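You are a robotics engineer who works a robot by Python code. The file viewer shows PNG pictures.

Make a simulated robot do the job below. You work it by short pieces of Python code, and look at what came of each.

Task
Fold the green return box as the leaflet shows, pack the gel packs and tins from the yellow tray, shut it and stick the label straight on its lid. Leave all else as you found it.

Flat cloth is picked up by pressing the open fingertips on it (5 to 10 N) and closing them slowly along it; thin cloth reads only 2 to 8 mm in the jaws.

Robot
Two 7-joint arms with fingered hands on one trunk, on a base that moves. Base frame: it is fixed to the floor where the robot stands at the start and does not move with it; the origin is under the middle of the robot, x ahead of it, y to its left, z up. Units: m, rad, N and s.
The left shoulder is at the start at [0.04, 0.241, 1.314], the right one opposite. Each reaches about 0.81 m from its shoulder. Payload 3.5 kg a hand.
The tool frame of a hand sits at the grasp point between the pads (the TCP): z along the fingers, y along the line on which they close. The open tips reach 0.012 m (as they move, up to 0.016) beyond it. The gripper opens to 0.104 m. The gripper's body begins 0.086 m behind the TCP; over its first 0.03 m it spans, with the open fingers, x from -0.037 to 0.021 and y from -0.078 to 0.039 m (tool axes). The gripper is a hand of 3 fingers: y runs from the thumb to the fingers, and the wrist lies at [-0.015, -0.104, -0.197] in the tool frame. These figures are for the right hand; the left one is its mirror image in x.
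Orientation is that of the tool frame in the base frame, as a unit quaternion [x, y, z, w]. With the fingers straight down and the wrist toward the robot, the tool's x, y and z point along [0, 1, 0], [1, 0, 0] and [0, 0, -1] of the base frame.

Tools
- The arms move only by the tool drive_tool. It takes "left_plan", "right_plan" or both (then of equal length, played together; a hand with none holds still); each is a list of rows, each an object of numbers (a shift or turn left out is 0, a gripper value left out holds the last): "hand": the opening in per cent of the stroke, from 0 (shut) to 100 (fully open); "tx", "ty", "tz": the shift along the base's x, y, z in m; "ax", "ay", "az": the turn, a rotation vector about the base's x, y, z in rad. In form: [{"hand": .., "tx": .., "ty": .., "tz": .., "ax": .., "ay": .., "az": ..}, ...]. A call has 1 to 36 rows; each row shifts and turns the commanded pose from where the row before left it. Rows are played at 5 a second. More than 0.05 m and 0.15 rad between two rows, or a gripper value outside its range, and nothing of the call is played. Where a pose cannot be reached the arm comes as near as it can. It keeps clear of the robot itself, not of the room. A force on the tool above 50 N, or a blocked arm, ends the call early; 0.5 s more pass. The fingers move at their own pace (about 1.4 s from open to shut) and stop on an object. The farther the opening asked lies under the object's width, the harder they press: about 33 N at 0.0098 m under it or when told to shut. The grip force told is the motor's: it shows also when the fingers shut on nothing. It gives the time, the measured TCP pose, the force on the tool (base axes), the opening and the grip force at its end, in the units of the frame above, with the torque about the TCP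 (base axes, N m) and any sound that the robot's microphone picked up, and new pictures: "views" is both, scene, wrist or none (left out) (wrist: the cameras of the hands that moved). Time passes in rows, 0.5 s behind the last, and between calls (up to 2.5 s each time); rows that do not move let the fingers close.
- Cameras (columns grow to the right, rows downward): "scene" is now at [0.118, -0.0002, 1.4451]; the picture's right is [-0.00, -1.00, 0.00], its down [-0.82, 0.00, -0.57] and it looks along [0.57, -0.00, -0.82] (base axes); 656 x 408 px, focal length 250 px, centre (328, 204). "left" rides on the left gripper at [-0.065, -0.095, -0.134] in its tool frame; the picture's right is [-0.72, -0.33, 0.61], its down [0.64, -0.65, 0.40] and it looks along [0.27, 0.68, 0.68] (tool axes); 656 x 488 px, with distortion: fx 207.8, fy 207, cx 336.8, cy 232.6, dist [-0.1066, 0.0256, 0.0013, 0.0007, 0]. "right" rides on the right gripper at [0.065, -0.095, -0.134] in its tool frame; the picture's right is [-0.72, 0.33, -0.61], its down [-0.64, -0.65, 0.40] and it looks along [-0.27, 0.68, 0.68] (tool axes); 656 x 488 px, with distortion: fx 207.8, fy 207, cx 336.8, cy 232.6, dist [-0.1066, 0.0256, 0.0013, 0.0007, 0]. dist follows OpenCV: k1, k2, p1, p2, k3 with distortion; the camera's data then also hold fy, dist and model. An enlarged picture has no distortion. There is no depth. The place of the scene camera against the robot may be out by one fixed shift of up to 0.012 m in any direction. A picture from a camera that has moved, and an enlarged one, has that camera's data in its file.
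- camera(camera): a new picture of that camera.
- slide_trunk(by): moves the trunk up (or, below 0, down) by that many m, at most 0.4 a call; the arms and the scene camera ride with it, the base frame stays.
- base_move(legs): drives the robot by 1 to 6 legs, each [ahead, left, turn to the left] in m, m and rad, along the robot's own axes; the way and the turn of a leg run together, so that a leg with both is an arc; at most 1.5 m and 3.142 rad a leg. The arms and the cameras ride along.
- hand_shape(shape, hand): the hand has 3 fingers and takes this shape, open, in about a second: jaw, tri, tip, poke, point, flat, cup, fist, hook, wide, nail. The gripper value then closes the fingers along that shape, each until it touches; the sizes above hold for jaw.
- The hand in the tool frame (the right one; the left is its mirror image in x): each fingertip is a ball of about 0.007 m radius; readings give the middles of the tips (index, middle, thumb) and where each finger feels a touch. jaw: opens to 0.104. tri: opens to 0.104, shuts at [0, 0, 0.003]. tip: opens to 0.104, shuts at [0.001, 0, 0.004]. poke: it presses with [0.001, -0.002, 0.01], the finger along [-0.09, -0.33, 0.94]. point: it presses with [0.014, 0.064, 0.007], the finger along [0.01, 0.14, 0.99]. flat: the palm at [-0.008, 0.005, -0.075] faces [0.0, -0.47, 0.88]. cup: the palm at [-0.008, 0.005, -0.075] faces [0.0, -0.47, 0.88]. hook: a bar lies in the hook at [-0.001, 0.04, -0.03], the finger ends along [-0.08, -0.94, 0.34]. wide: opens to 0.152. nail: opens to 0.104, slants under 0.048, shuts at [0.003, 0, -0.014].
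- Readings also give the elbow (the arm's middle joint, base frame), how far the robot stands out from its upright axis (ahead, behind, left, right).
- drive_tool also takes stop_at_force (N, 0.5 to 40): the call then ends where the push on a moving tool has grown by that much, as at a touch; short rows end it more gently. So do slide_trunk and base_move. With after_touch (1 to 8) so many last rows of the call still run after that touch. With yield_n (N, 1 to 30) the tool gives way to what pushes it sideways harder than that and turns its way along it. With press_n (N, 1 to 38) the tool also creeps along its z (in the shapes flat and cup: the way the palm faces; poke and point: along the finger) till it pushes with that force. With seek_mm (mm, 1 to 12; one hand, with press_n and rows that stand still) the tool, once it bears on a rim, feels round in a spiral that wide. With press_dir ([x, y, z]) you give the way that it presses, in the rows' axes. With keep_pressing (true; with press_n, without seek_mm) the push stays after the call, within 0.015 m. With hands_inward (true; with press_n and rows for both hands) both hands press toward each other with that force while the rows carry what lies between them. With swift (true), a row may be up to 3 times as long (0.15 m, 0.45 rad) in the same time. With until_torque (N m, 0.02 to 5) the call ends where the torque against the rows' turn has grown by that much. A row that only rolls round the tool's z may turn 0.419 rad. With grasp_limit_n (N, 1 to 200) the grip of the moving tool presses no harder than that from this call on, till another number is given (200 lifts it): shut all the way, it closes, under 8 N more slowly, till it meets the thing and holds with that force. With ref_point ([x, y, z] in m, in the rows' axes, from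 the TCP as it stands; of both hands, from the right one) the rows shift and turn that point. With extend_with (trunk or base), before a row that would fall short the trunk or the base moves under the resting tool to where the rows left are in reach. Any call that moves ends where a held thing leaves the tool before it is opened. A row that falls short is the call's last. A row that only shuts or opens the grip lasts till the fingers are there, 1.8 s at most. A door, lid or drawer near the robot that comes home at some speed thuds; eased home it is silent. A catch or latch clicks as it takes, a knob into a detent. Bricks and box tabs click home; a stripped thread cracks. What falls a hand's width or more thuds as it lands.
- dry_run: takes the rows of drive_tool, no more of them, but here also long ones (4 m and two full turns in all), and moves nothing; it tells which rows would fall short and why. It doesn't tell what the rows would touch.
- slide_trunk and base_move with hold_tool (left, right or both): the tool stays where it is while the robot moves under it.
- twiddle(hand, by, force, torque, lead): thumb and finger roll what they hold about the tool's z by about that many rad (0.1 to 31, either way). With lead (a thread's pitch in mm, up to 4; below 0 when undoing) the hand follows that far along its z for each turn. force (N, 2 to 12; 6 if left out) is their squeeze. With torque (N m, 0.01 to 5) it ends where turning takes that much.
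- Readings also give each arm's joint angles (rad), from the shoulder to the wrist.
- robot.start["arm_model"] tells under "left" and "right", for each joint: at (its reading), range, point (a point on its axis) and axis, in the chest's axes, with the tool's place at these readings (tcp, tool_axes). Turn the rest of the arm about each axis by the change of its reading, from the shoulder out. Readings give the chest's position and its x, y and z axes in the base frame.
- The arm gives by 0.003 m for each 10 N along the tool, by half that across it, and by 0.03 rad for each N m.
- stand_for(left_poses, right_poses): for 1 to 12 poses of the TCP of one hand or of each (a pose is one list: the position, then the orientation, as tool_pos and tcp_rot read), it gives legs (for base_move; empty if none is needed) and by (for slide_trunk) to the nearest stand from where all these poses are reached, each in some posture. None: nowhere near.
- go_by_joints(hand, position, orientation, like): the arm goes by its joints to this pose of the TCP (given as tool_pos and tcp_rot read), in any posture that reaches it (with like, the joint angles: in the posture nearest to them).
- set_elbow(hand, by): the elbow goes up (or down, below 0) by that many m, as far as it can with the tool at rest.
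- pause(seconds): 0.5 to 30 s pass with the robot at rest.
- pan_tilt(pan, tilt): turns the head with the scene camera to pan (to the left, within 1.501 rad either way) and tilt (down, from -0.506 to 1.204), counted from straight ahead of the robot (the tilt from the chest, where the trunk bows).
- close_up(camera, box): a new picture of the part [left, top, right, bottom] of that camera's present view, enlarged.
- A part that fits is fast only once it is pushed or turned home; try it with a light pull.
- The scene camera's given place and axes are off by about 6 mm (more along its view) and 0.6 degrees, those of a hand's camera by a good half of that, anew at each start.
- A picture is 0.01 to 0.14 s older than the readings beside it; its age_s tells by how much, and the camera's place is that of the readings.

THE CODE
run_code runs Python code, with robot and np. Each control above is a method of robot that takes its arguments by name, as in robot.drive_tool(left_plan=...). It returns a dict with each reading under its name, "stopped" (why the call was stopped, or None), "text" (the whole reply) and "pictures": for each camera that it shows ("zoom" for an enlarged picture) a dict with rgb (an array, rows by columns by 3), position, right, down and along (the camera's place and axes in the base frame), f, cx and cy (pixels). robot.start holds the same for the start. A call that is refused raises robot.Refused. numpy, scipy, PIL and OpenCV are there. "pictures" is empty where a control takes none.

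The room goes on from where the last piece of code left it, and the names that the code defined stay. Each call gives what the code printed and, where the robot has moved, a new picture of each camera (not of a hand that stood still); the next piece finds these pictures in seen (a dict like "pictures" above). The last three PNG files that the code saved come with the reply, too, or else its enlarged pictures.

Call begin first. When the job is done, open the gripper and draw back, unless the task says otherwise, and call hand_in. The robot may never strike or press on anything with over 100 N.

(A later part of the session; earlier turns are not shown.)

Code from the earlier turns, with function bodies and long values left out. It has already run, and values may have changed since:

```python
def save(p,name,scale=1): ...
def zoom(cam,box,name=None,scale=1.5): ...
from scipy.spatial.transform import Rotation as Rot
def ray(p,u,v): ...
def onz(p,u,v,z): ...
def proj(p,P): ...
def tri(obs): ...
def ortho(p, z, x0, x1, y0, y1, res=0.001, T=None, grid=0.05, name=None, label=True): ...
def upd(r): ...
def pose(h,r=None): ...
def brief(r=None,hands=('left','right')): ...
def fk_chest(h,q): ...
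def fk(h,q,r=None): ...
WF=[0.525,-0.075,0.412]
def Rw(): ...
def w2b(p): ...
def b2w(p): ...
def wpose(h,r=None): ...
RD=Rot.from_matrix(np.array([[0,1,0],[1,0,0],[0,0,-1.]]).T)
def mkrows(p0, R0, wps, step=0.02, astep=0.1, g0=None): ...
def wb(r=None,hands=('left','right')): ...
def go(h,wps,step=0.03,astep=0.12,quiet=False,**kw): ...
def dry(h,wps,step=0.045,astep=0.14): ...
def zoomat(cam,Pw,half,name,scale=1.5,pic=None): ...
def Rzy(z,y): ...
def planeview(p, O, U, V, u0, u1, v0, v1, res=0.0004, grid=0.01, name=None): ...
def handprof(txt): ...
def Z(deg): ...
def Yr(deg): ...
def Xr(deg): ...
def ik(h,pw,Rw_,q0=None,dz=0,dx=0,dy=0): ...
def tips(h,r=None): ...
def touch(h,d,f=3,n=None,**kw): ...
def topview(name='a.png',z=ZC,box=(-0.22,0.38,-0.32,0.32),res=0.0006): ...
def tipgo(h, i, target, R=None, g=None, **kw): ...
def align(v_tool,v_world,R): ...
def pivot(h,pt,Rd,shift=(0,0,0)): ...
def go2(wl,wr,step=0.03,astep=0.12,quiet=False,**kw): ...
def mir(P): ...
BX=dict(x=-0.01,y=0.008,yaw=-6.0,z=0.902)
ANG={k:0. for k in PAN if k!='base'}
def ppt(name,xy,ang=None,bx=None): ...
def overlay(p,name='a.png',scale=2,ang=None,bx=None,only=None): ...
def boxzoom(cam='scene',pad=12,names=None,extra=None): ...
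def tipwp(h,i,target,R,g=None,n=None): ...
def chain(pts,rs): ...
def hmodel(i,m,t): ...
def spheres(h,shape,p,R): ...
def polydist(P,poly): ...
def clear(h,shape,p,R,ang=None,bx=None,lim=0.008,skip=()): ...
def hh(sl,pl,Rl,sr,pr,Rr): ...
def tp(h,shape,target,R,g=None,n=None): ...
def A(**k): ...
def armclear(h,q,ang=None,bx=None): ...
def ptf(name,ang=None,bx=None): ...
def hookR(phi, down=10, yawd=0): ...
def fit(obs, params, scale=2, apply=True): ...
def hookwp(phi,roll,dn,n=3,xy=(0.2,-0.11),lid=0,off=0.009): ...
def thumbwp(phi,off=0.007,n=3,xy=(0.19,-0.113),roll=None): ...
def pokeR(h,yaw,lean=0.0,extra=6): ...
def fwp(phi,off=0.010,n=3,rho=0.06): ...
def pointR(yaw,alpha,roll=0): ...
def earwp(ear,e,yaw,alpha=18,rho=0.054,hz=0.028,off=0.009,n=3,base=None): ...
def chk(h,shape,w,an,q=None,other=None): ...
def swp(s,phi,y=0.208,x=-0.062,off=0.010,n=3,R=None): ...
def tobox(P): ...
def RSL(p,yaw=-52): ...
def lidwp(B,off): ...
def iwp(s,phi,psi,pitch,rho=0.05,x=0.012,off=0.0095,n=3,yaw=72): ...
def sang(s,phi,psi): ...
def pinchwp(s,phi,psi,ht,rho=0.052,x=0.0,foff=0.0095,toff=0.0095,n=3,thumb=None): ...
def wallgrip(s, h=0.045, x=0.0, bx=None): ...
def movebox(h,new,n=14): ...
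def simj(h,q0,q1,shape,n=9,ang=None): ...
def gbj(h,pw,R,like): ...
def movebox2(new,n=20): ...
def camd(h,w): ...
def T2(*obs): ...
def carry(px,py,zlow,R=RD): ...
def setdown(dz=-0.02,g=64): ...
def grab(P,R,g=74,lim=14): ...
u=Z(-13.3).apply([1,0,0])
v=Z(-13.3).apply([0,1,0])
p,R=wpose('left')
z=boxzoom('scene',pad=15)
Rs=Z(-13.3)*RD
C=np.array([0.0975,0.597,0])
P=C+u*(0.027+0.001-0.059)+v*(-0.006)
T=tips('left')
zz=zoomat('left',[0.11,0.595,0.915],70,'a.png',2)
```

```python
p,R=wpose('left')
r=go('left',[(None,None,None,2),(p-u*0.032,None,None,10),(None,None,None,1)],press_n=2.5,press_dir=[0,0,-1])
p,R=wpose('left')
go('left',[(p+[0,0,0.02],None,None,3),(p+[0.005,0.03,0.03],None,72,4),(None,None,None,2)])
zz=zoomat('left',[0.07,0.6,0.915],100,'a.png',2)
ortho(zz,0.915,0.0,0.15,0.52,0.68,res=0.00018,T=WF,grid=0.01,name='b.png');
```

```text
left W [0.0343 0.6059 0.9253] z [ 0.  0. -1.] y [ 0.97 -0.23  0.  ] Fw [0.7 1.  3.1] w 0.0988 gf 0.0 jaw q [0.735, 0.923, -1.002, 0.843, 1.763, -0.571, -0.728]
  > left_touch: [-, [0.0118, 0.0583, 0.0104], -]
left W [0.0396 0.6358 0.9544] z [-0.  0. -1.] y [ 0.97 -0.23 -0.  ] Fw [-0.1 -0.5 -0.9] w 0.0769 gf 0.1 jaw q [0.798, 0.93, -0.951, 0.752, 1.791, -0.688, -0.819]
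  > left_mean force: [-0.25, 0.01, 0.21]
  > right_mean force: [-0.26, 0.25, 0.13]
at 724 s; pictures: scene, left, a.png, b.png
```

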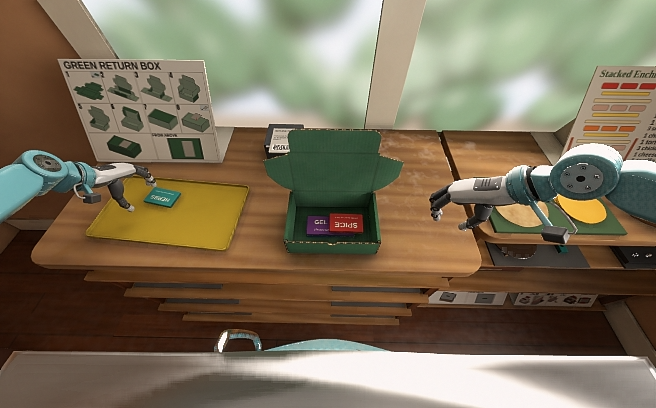

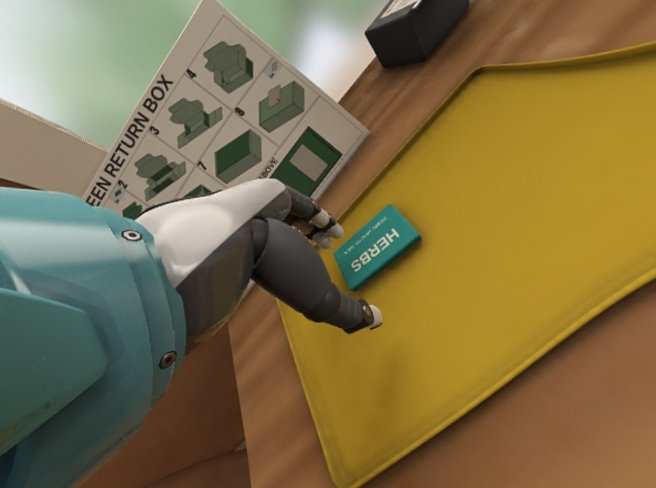

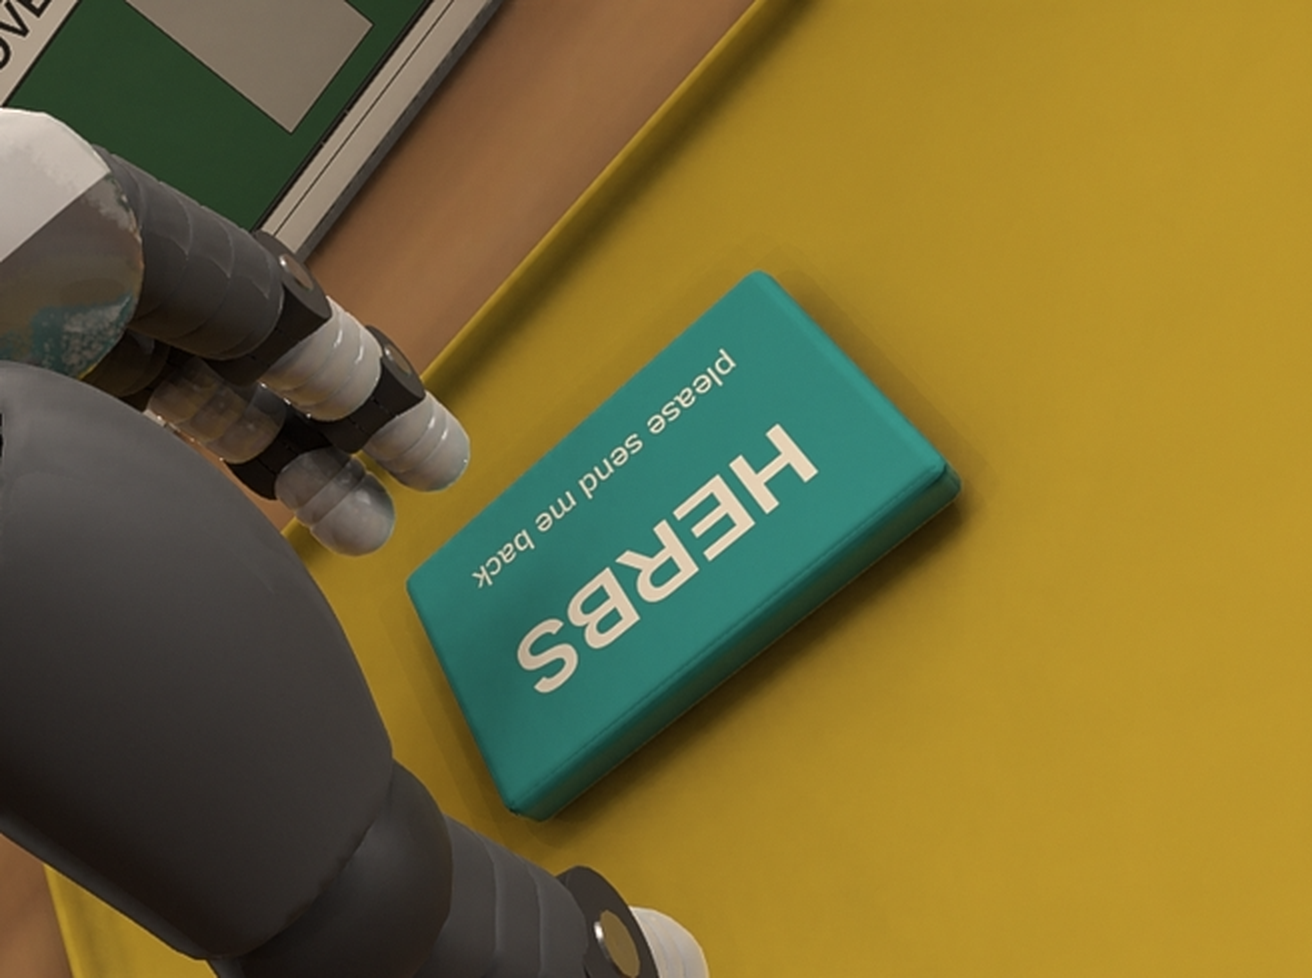

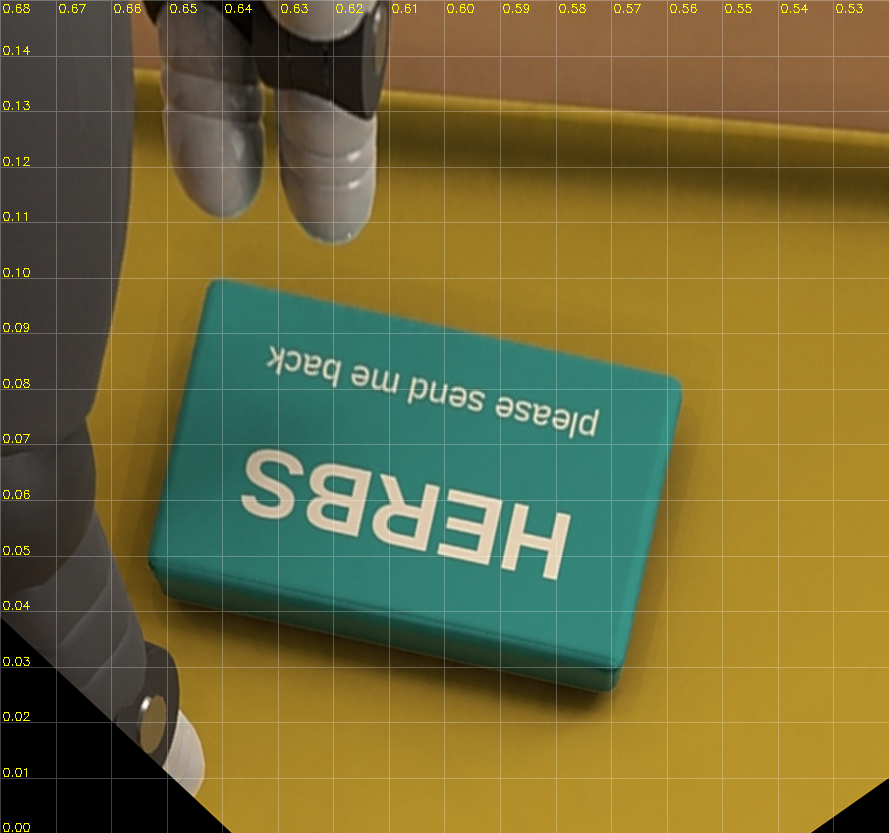

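```python
Rs=Z(-12.6)*RD
go('left',[(np.array([0.0645,0.6045,0.945]),Rs,72,4)],quiet=True)
r=grab((0.0645,0.6045),Rs,g=72)
zz=zoomat('left',wpose('left')[0],80,'a.png',2)
p,R=wpose('left')
planeview(zz,p+[0,0,0.0],R.apply([-1,0,0]),R.apply([0,1,0]),-0.06,0.06,-0.05,0.05,res=0.00015,name='b.png');
```

```text
STOPPED: stopped in row 7 (left hand): the force on the tool changed by as much as was asked; the commanded pose now lies on the row's line, as far along as the tool got
left W [0.0648 0.6034 0.9154] z [ 0. -0. -1.] y [ 0.98 -0.22  0.01] Fw [-0.3 -0.7  1.4] w 0.0778 gf 0.1 jaw q [0.848, 0.714, -0.908, 0.469, 1.782, -0.663, -0.948]
  > left_touch: [-, [0.0102, 0.0449, 0.0119], -]
  > stopped in row 7 (left hand): the force on the tool changed by as much as was asked; the commanded pose now lies on the row's line, as far along as the tool got
 tips [[0.1073, 0.5874, 0.9115], [0.1114, 0.6041, 0.9117], [0.0202, 0.6135, 0.913]]
left W [0.0646 0.6034 0.9151] z [ 0.   -0.01 -1.  ] y [ 0.98 -0.22  0.  ] Fw [ 0.1 -0.9  1.9] w 0.0499 gf 13.9 jaw q [0.848, 0.714, -0.908, 0.469, 1.782, -0.665, -0.948]
  > left_mean force: [0.21, -0.04, 2.28]
  > left_touch: [[-0.0068, 0.0269, 0.0033], [0.0116, 0.027, 0.0067], [0.0001, -0.0289, 0.0034]]
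  > right_mean force: [0.02, -0.03, -0.1]
left W [0.0644 0.602  0.9553] z [-0.   -0.01 -1.  ] y [ 0.98 -0.22  0.  ] Fw [ 0.5 -0.2 -0.2] w 0.0496 gf 13.7 jaw q [0.838, 0.869, -0.974, 0.768, 1.672, -0.665, -0.668]
  > left_mean force: [0.06, 0.16, -0.33]
  > left_touch: [[-0.0054, 0.0268, 0.0037], [0.0107, 0.027, 0.0038], [0.0009, -0.0291, 0.0028]]
  > right_mean force: [-0.38, -0.03, -0.27]
at 732 s; pictures: scene, left, a.png, b.png
```

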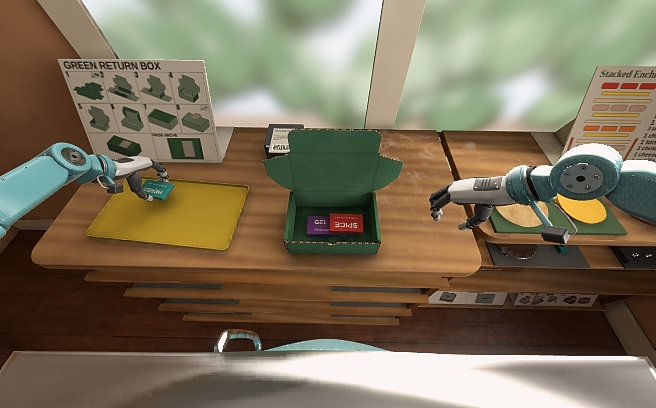

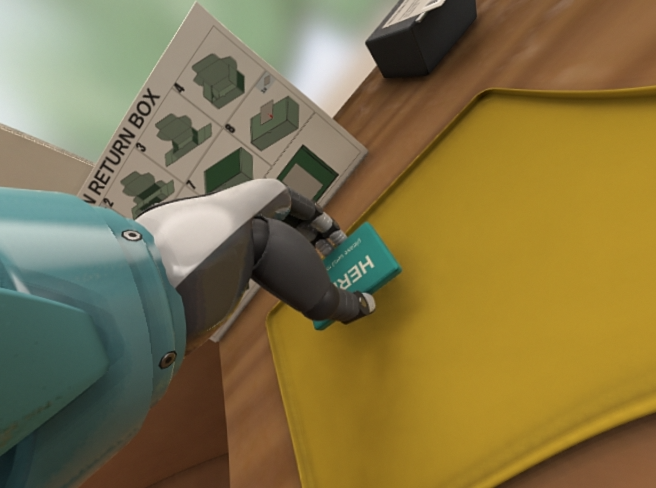

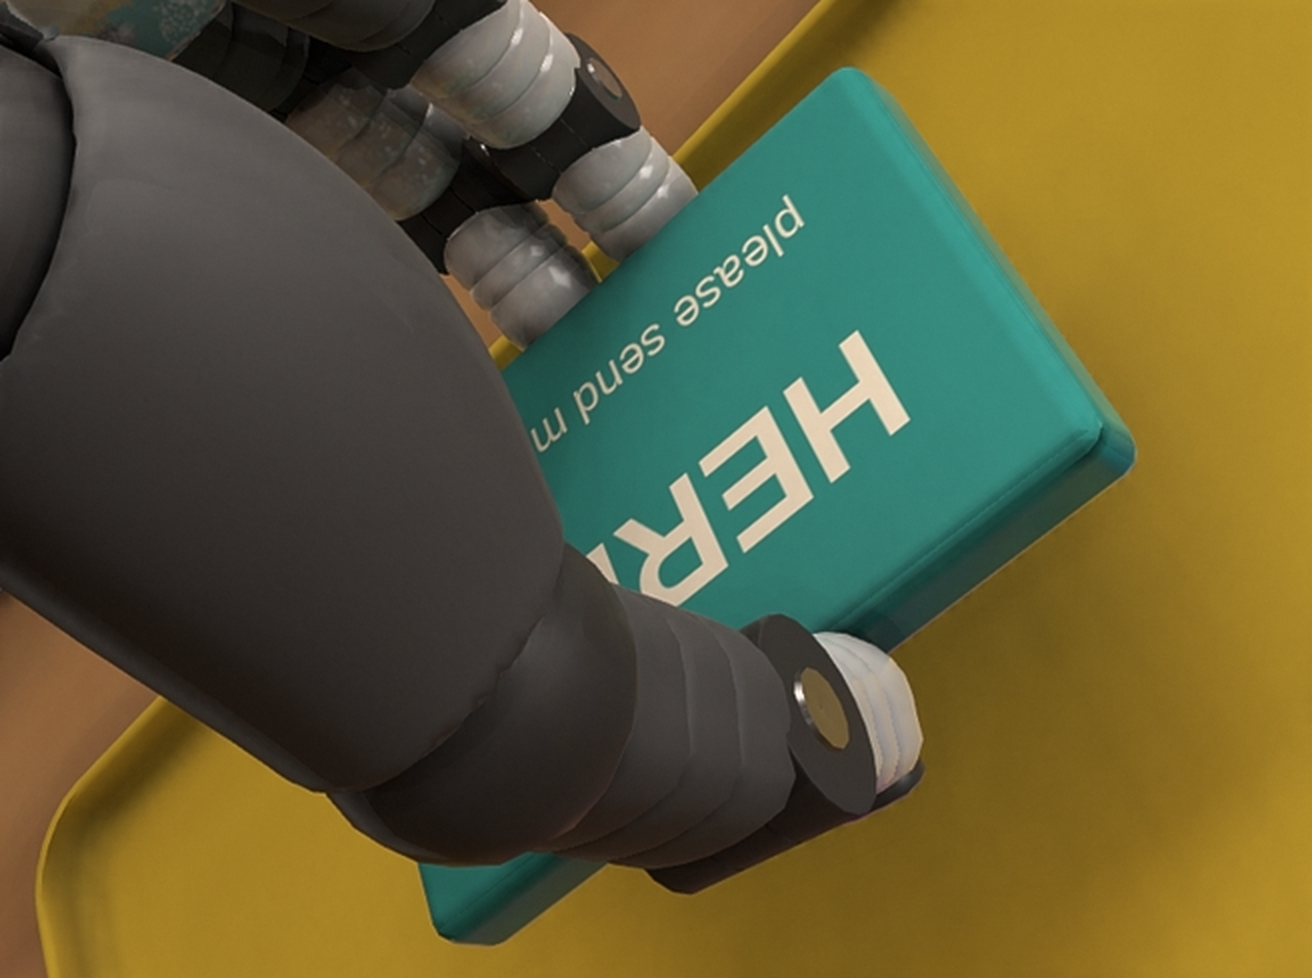

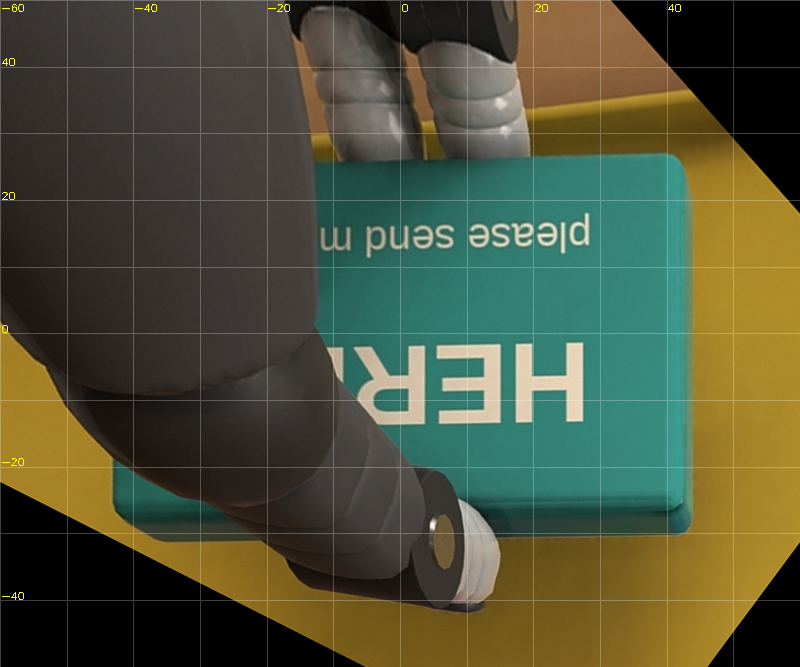

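```python
r=carry(0.003,0.047,0.955,R=Z(-1)*RD)
print(setdown(g=62))
go('left',[(np.array([-0.08,0.38,1.06]),Z(-45)*RD,62),(None,None,None,1)])
z=boxzoom('scene',pad=15);overlay(z,'c.png')
```

```text
left W [-0.0285  0.1467  0.9557] z [ 0.  0. -1.] y [ 1.   -0.02  0.  ] Fw [-0.4  0.7 -0.8] w 0.0499 gf 13.6 jaw q [0.752, 0.328, -1.321, 1.667, 0.164, -1.358, 1.274]
  > left_mean force: [0.39, 0.03, -0.28]
  > left_touch: [[-0.0066, 0.0265, 0.0039], [0.0099, 0.0281, 0.0038], [-0.0005, -0.029, 0.0032]]
  > right_mean force: [-0.25, -0.07, 0.43]
STOPPED: stopped in row 10 (left hand): the force on the tool changed by as much as was asked; the commanded pose now lies on the row's line, as far along as the tool got
left W [-0.0277  0.1458  0.936 ] z [-0.  0. -1.] y [ 1.   -0.02 -0.  ] Fw [0.2 0.2 0.8] w 0.05 gf 13.8 jaw q [0.745, 0.312, -1.351, 1.604, 0.147, -1.304, 1.299]
  > left_touch: [[-0.0063, 0.0268, 0.0037], [0.0101, 0.0273, 0.0037], [-0.0011, -0.0285, 0.0032]]
  > stopped in row 10 (left hand): the force on the tool changed by as much as was asked; the commanded pose now lies on the row's line, as far along as the tool got
 tips [[0.003, 0.1388, 0.9323], [0.0036, 0.156, 0.9324], [-0.0618, 0.1445, 0.9331]]
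0.9359999999999999
left W [-0.0808  0.3775  1.0576] z [ 0.  0. -1.] y [ 0.71 -0.71 -0.  ] Fw [ 0.1 -0.6  0.5] w 0.0644 gf 0.0 jaw q [0.86, 1.283, -1.203, 2.058, 1.244, -0.717, -0.031]
at 748 s; pictures: scene, left, c.png
```

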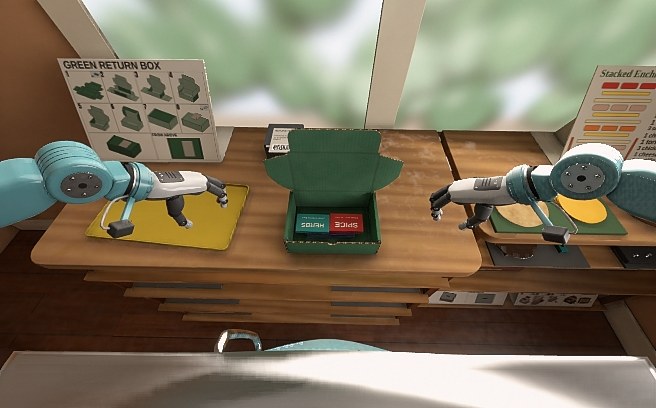

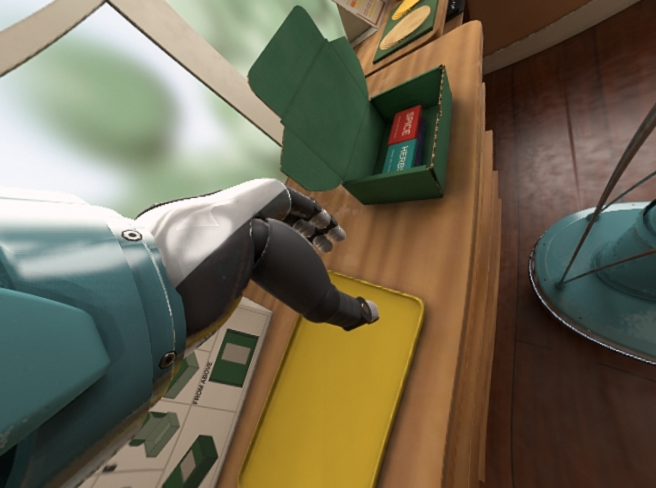

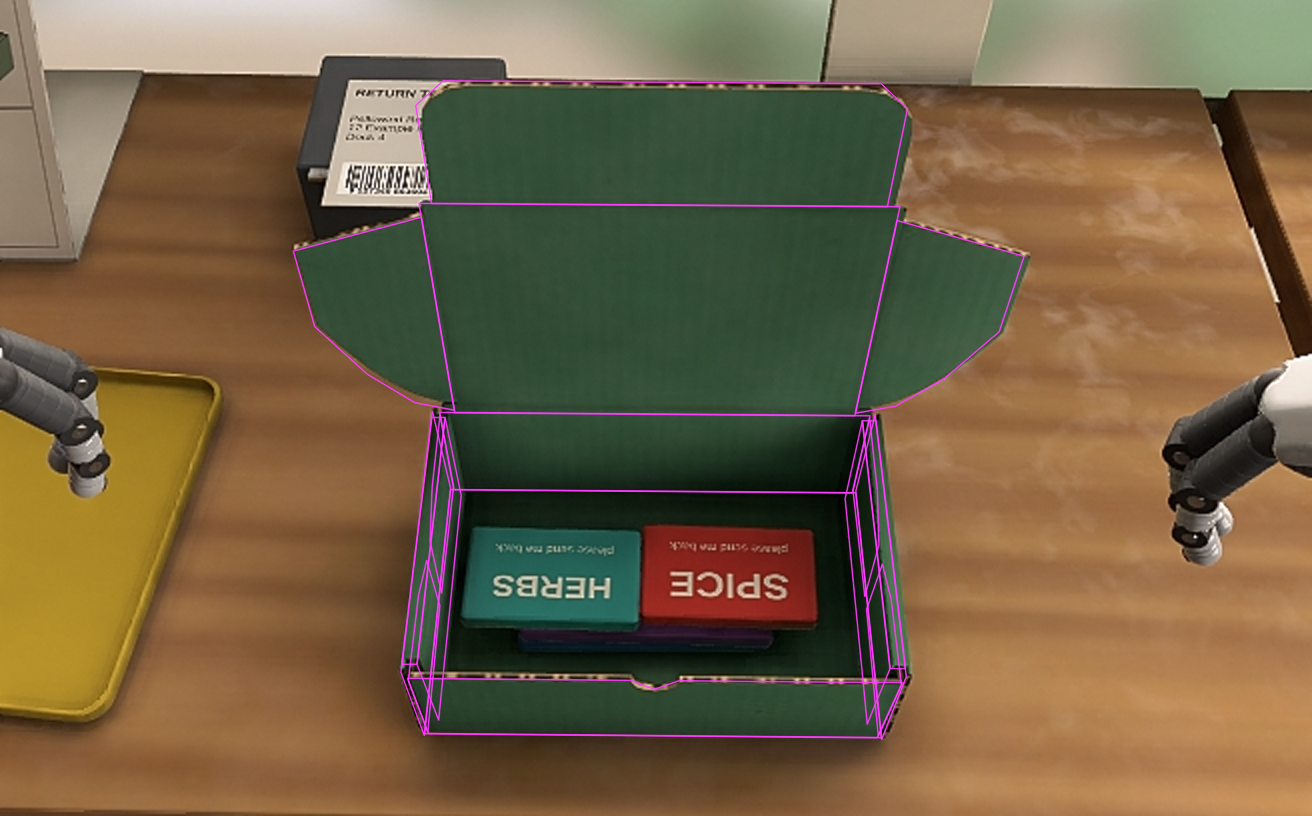

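```python
ANG.update(B=88,F=87)
def sideR(s,yawd=0,down=10,th=0):
    # hand from the side s (1 = left); tool y away from the robot, tool z toward the box
    return Z(BX['yaw'])*Yr(-th)*Z(s*yawd)*Xr(s*down)*Rzy([0,-s,0],[1,0,0])
def flapwp(s,a,R,g=100,rho=0.046,L=0.085,off=0.0088,n=3,an=None):
    n_='dL' if s==1 else 'dR';h='left' if s==1 else 'right'
    an=dict(an or ANG);an[n_]=a
    P=ppt(n_,[0.143+L,s*(0.105+rho),-off],an)
    v=np.array([0.0025*s,0.00725+0.052*g/100,0.0035])
    return (P-R.apply(v),R,g,n)
def toppinch(s,y=0.078,hh_=0.022,roll=25):
    # hand opposite to side s holds the tuck near that side
    P=ppt('tuck',[0.287+hh_,s*y,0])
    R=Z(BX['yaw'])*Yr(ANG['B']+ANG['lid']-90 if False else 0)*Xr(s*roll)*RD
    return P-R.apply([0,0,0.0035]),R
print(sideR(1).as_matrix().round(2))
for roll in (10,25,35):
    w=toppinch(1,roll=roll);print(roll,w[1].as_matrix()[:,2].round(2),end=' ');chk('right',('jaw',3),w,ANG)
ws=toppinch(1)
for yawd in (0,20):
  q=None
  for a in (0,30,60,92):
    w=flapwp(1,a,sideR(1,yawd));print(yawd,a,w[1].as_matrix()[:,2].round(2),hh(('jaw',100),w[0],w[1],('jaw',3),ws[0],ws[1]),end=' ');q=chk('left',('jaw',100),w,A(dL=a),q)
```

```text
[[ 0.    1.    0.  ]
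 [ 0.17  0.   -0.98]
 [-0.98  0.   -0.17]]
10 [ 0.    0.17 -0.98] [0.052 0.176 1.14 ] [ 1.21  0.07 -1.25  1.45  0.57 -1.44  1.3 ] ikerr 0.0 0.0 | tuck/i2:3 tuck/i3:-6 tuck/m3:-6 tuck/t2:3 tuck/t3:-4  | 
25 [ 0.    0.42 -0.91] [0.052 0.176 1.14 ] [ 1.04  0.18 -1.09  1.57  0.53 -1.28  1.32] ikerr 0.0 0.0 | tuck/i2:3 tuck/i3:-6 tuck/m3:-6 tuck/t2:3 tuck/t3:-4  | 
35 [ 0.    0.57 -0.82] [0.052 0.175 1.14 ] [ 0.91  0.21 -0.97  1.62  0.52 -1.15  1.29] ikerr 0.0 0.0 | tuck/i2:3 tuck/i3:-6 tuck/m3:-6 tuck/t2:3 tuck/t3:-4  | 
0 0 [ 0.   -0.98 -0.17] i3-i3:86 [-0.001  0.253  1.059] [ 1.02  0.9  -1.82  1.45  0.88  0.6   1.72] ikerr 0.0 0.0 | dL/i2:2 dL/i3:-1 dL/m3:0  | 
0 30 [ 0.   -0.98 -0.17] i3-i3:87 [-0.025  0.251  1.06 ] [ 0.98  0.95 -1.79  1.55  0.91  0.57  1.63] ikerr 0.0 0.0 | dL/i3:-1 dL/m3:0  | 
0 60 [ 0.   -0.98 -0.17] i3-i3:84 [-0.045  0.238  1.06 ] [ 0.92  0.98 -1.75  1.64  0.97  0.53  1.52] ikerr 0.0 0.0 | dL/i3:-1 dL/m3:1  | 
0 92 [ 0.   -0.98 -0.17] i3-t3:79 [-0.056  0.214  1.061] [ 0.86  0.96 -1.68  1.71  1.06  0.47  1.39] ikerr 0.0 0.0 | dL/i3:-1 dL/m3:1  | 
20 0 [ 0.34 -0.93 -0.17] i3-i3:86 [0.001 0.233 1.059] [ 0.3   0.8  -0.92  1.73  1.65  0.22  0.58] ikerr 0.0 0.0 | dL/i2:-4 dL/i3:-3 dL/m2:4 dL/m3:0  | 
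20 30 [ 0.34 -0.93 -0.17] i3-i3:86 [-0.023  0.231  1.06 ] [ 0.25  0.84 -0.93  1.81  1.72  0.27  0.49] ikerr 0.0 0.0 | dL/i2:5 dL/i3:-1 dL/m3:0  | 
20 60 [ 0.34 -0.93 -0.17] i3-i3:84 [-0.043  0.217  1.06 ] [ 0.23  0.85 -0.97  1.87  1.82  0.33  0.36] ikerr 0.0 0.0 | dL/i3:-1 dL/m3:0  | 
20 92 [ 0.34 -0.93 -0.17] i3-t3:79 [-0.054  0.194  1.061] [ 0.24  0.82 -1.03  1.91  1.93  0.39  0.22] ikerr 0.0 0.0 | dL/i3:-1 dL/m3:1  |
at 748 s; pictures: none, as the robot has not moved
```

```python
def pathchk(h,shape,wps,an=None,lim=0.015):
    p0,R0=wpose(h);q=None
    for w in wps:
        p1=p0 if w[0] is None else np.array(w[0],float);R1=R0 if w[1] is None else w[1]
        for t in (0.25,0.5,0.75,1):
            p=p0+(p1-p0)*t;R=Rot.from_rotvec((R1*R0.inv()).as_rotvec()*t)*R0
            q,e,ea=ik(h,p,R,q);c=clear(h,shape,p,R,an,lim=lim)+' '+armclear(h,q,an)
            if c.strip() or t==1 or e>0.002: print(t,p.round(3),q.round(2),round(e,3),camd(h,(p,R)),c)
        p0,R0=p1,R1
ws=toppinch(1,roll=25)
WR=[(np.array([-0.03,-0.18,1.14]),Z(35)*Xr(10)*RD,40),(np.array([0.04,-0.08,1.225]),Z(10)*Xr(25)*RD,40),(ws[0]-ws[1].apply([0,0,0.085]),ws[1],40)]
pathchk('right',('jaw',40),WR+[ws+(40,)]);dry('right',WR)
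RL=sideR(1,0,12)
w0=flapwp(1,0,RL,off=0.022)
WL=[(w0[0]+[-0.02,0.09,0.01],Rot.from_rotvec((RL*wpose('left')[1].inv()).as_rotvec()*0.6)*wpose('left')[1],100),(w0[0]+[0,0.055,0.005],RL,100)]
pathchk('left',('jaw',100),WL+[w0]);dry('left',WL+[w0]);
```

```text
1 [-0.03 -0.18  1.14] [ 1.12  1.27 -1.19  1.89  1.6  -0.89 -0.02] 0.0 (0.448, 1.29)  
1 [ 0.04  -0.08   1.225] [ 1.3   0.99 -1.15  1.83  1.36 -1.02  0.8 ] 0.0 (0.449, 1.38)  
1 [0.052 0.14  1.217] [ 1.37  0.35 -1.28  1.69  0.84 -1.25  1.47] 0.0 (0.414, 1.37)  
1 [0.052 0.176 1.14 ] [ 1.25  0.25 -1.37  1.57  0.68 -1.14  1.53] 0.0 (0.419, 1.3)  
every row is in reach
right fingertips at the last pose, as now bent (base frame): [[0.536, 0.093, 1.216], [0.541, 0.08, 1.209], [0.489, 0.068, 1.215]]
1 [-0.008  0.343  1.068] [ 0.63  1.03 -0.9   1.5   2.24 -0.67 -0.39] 0.0 (0.486, 1.2)  
1 [0.012 0.308 1.063] [ 0.39  0.81 -0.69  1.35  2.6  -0.64 -0.41] 0.0 (0.497, 1.16)  
0.75 [0.012 0.267 1.06 ] [ 0.4   0.76 -0.74  1.41  2.57 -0.53 -0.4 ] 0.0 (0.47, 1.16) dL/i3:12 dL/m3:13 
1 [0.012 0.253 1.058] [ 0.41  0.75 -0.76  1.42  2.55 -0.49 -0.39] 0.0 (0.462, 1.15) dL/i2:14 dL/i3:12 dL/m3:13 
every row is in reach
left fingertips at the last pose, as now bent (base frame): [[0.47, 0.175, 1.063], [0.469, 0.178, 1.046], [0.397, 0.146, 1.057]]
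at 748 s; pictures: scene
```

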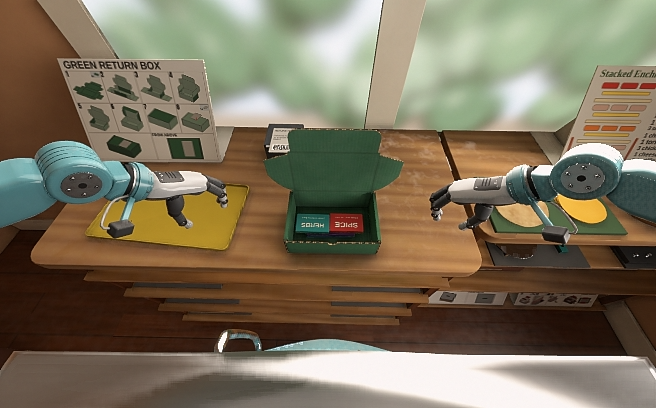

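```python
go('left',WL+[(None,None,None,1)])
go('right',WR+[(None,None,None,1)])
pl=robot.camera(camera='left')['pictures']['left'];overlay(pl,'a.png')
pr=robot.camera(camera='right')['pictures']['right'];overlay(pr,'b.png')
```

```text
left W [0.0101 0.3081 1.0636] z [-0.   -0.98 -0.2 ] y [ 1. -0. -0.] Fw [-0.1  0.   0.2] w 0.0975 gf 0.1 jaw q [0.349, 0.773, -0.606, 1.342, 2.505, -0.668, -0.356]
right W [0.0529 0.1408 1.2187] z [-0.    0.42 -0.91] y [ 1.  0. -0.] Fw [ 0.3 -0.  -0.3] w 0.0407 gf 0.1 jaw q [1.374, 0.351, -1.276, 1.691, 0.846, -1.26, 1.464]
at 757 s; pictures: scene, right, left, a.png, b.png
```

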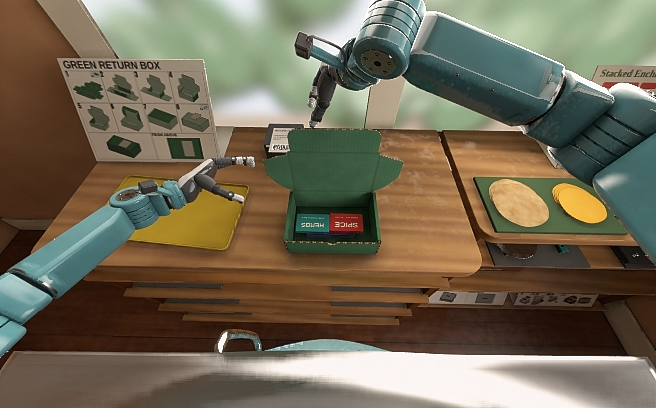

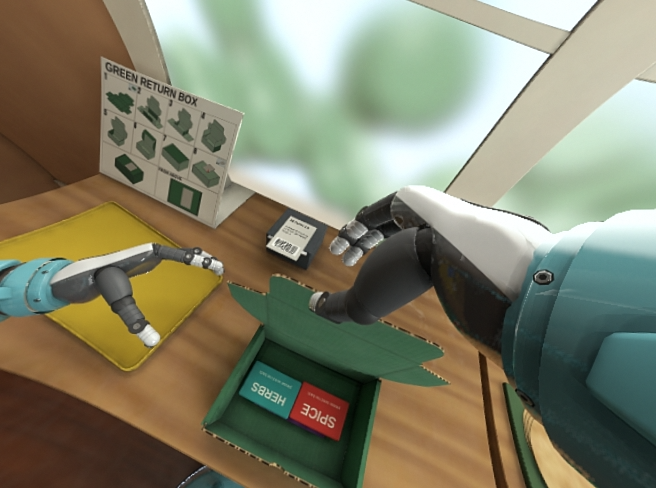

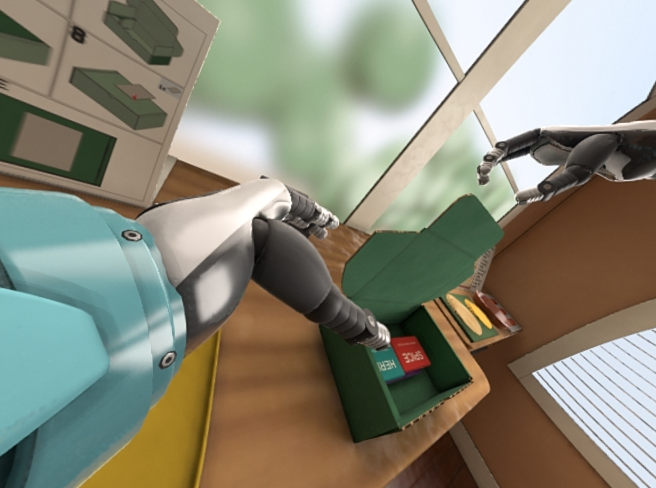

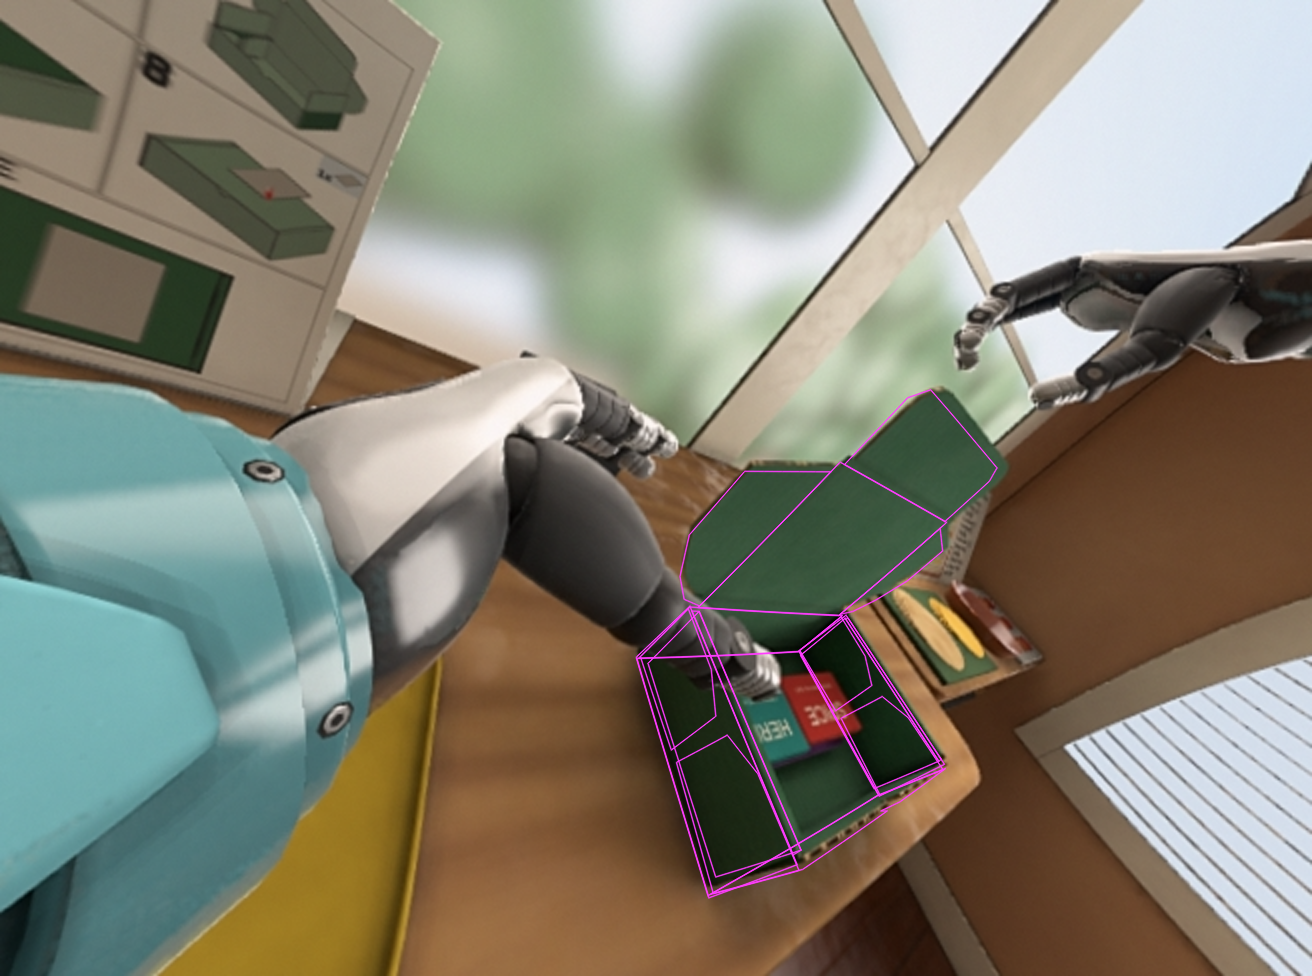

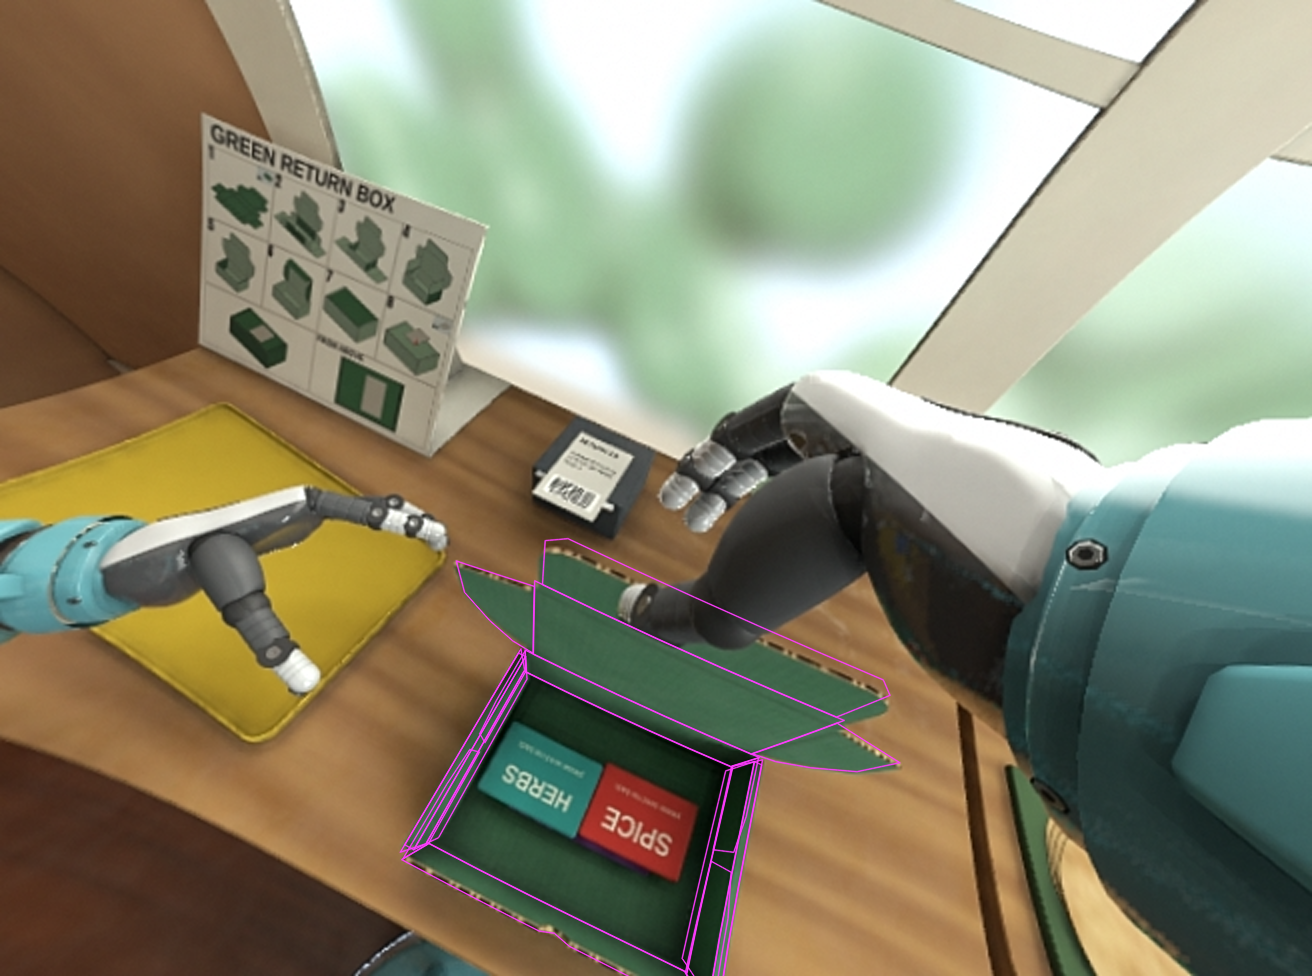

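```python
zlf=zoom('right',[90,110,250,230],'c.png',2)
ANG['tuck']=3
ws=toppinch(1,roll=25)
go('right',[(ws[0]-ws[1].apply([0,0,0.06]),ws[1],None,2),(ws[0],ws[1],None,5),(None,None,None,1)],quiet=True)
go('right',[(None,None,0,8)],grasp_limit_n=25)
go('left',[flapwp(1,0,RL,off=0.02,n=5),(None,None,None,2)])
pl=robot.camera(camera='left')['pictures']['left'];overlay(pl,'a.png')
z=boxzoom('scene',pad=15);overlay(z,'b.png')
```

```text
right W [0.0513 0.1743 1.137 ] z [-0.    0.42 -0.91] y [ 1.  0. -0.] Fw [ 0.4 -0.5  1.3] w 0.0001 gf 25.4 jaw q [1.246, 0.257, -1.37, 1.585, 0.674, -1.143, 1.525]
  > left_mean force: [-0.01, 0.05, -0.25]
  > right_mean force: [0.11, 0.02, 0.11]
  > right_touch: [[0.0062, 0.0016, 0.0037], [-0.0057, 0.0005, 0.0042], [0.0011, -0.003, 0.0037]]
left W [0.0121 0.2533 1.0569] z [-0.   -0.98 -0.2 ] y [ 1. -0. -0.] Fw [ 0.4  0.2 -0.2] w 0.0975 gf 0.0 jaw q [0.365, 0.703, -0.67, 1.414, 2.423, -0.536, -0.307]
  > left_mean force: [0.29, 0.06, 0.07]
  > right_mean force: [0.21, 0.2, 0.22]
  > right_touch: [[0.0069, -0.0001, 0.003], [-0.008, 0.0002, 0.0034], [0.0023, -0.0031, 0.0027]]
at 769 s; pictures: scene, right, left, c.png, a.png, b.png
```

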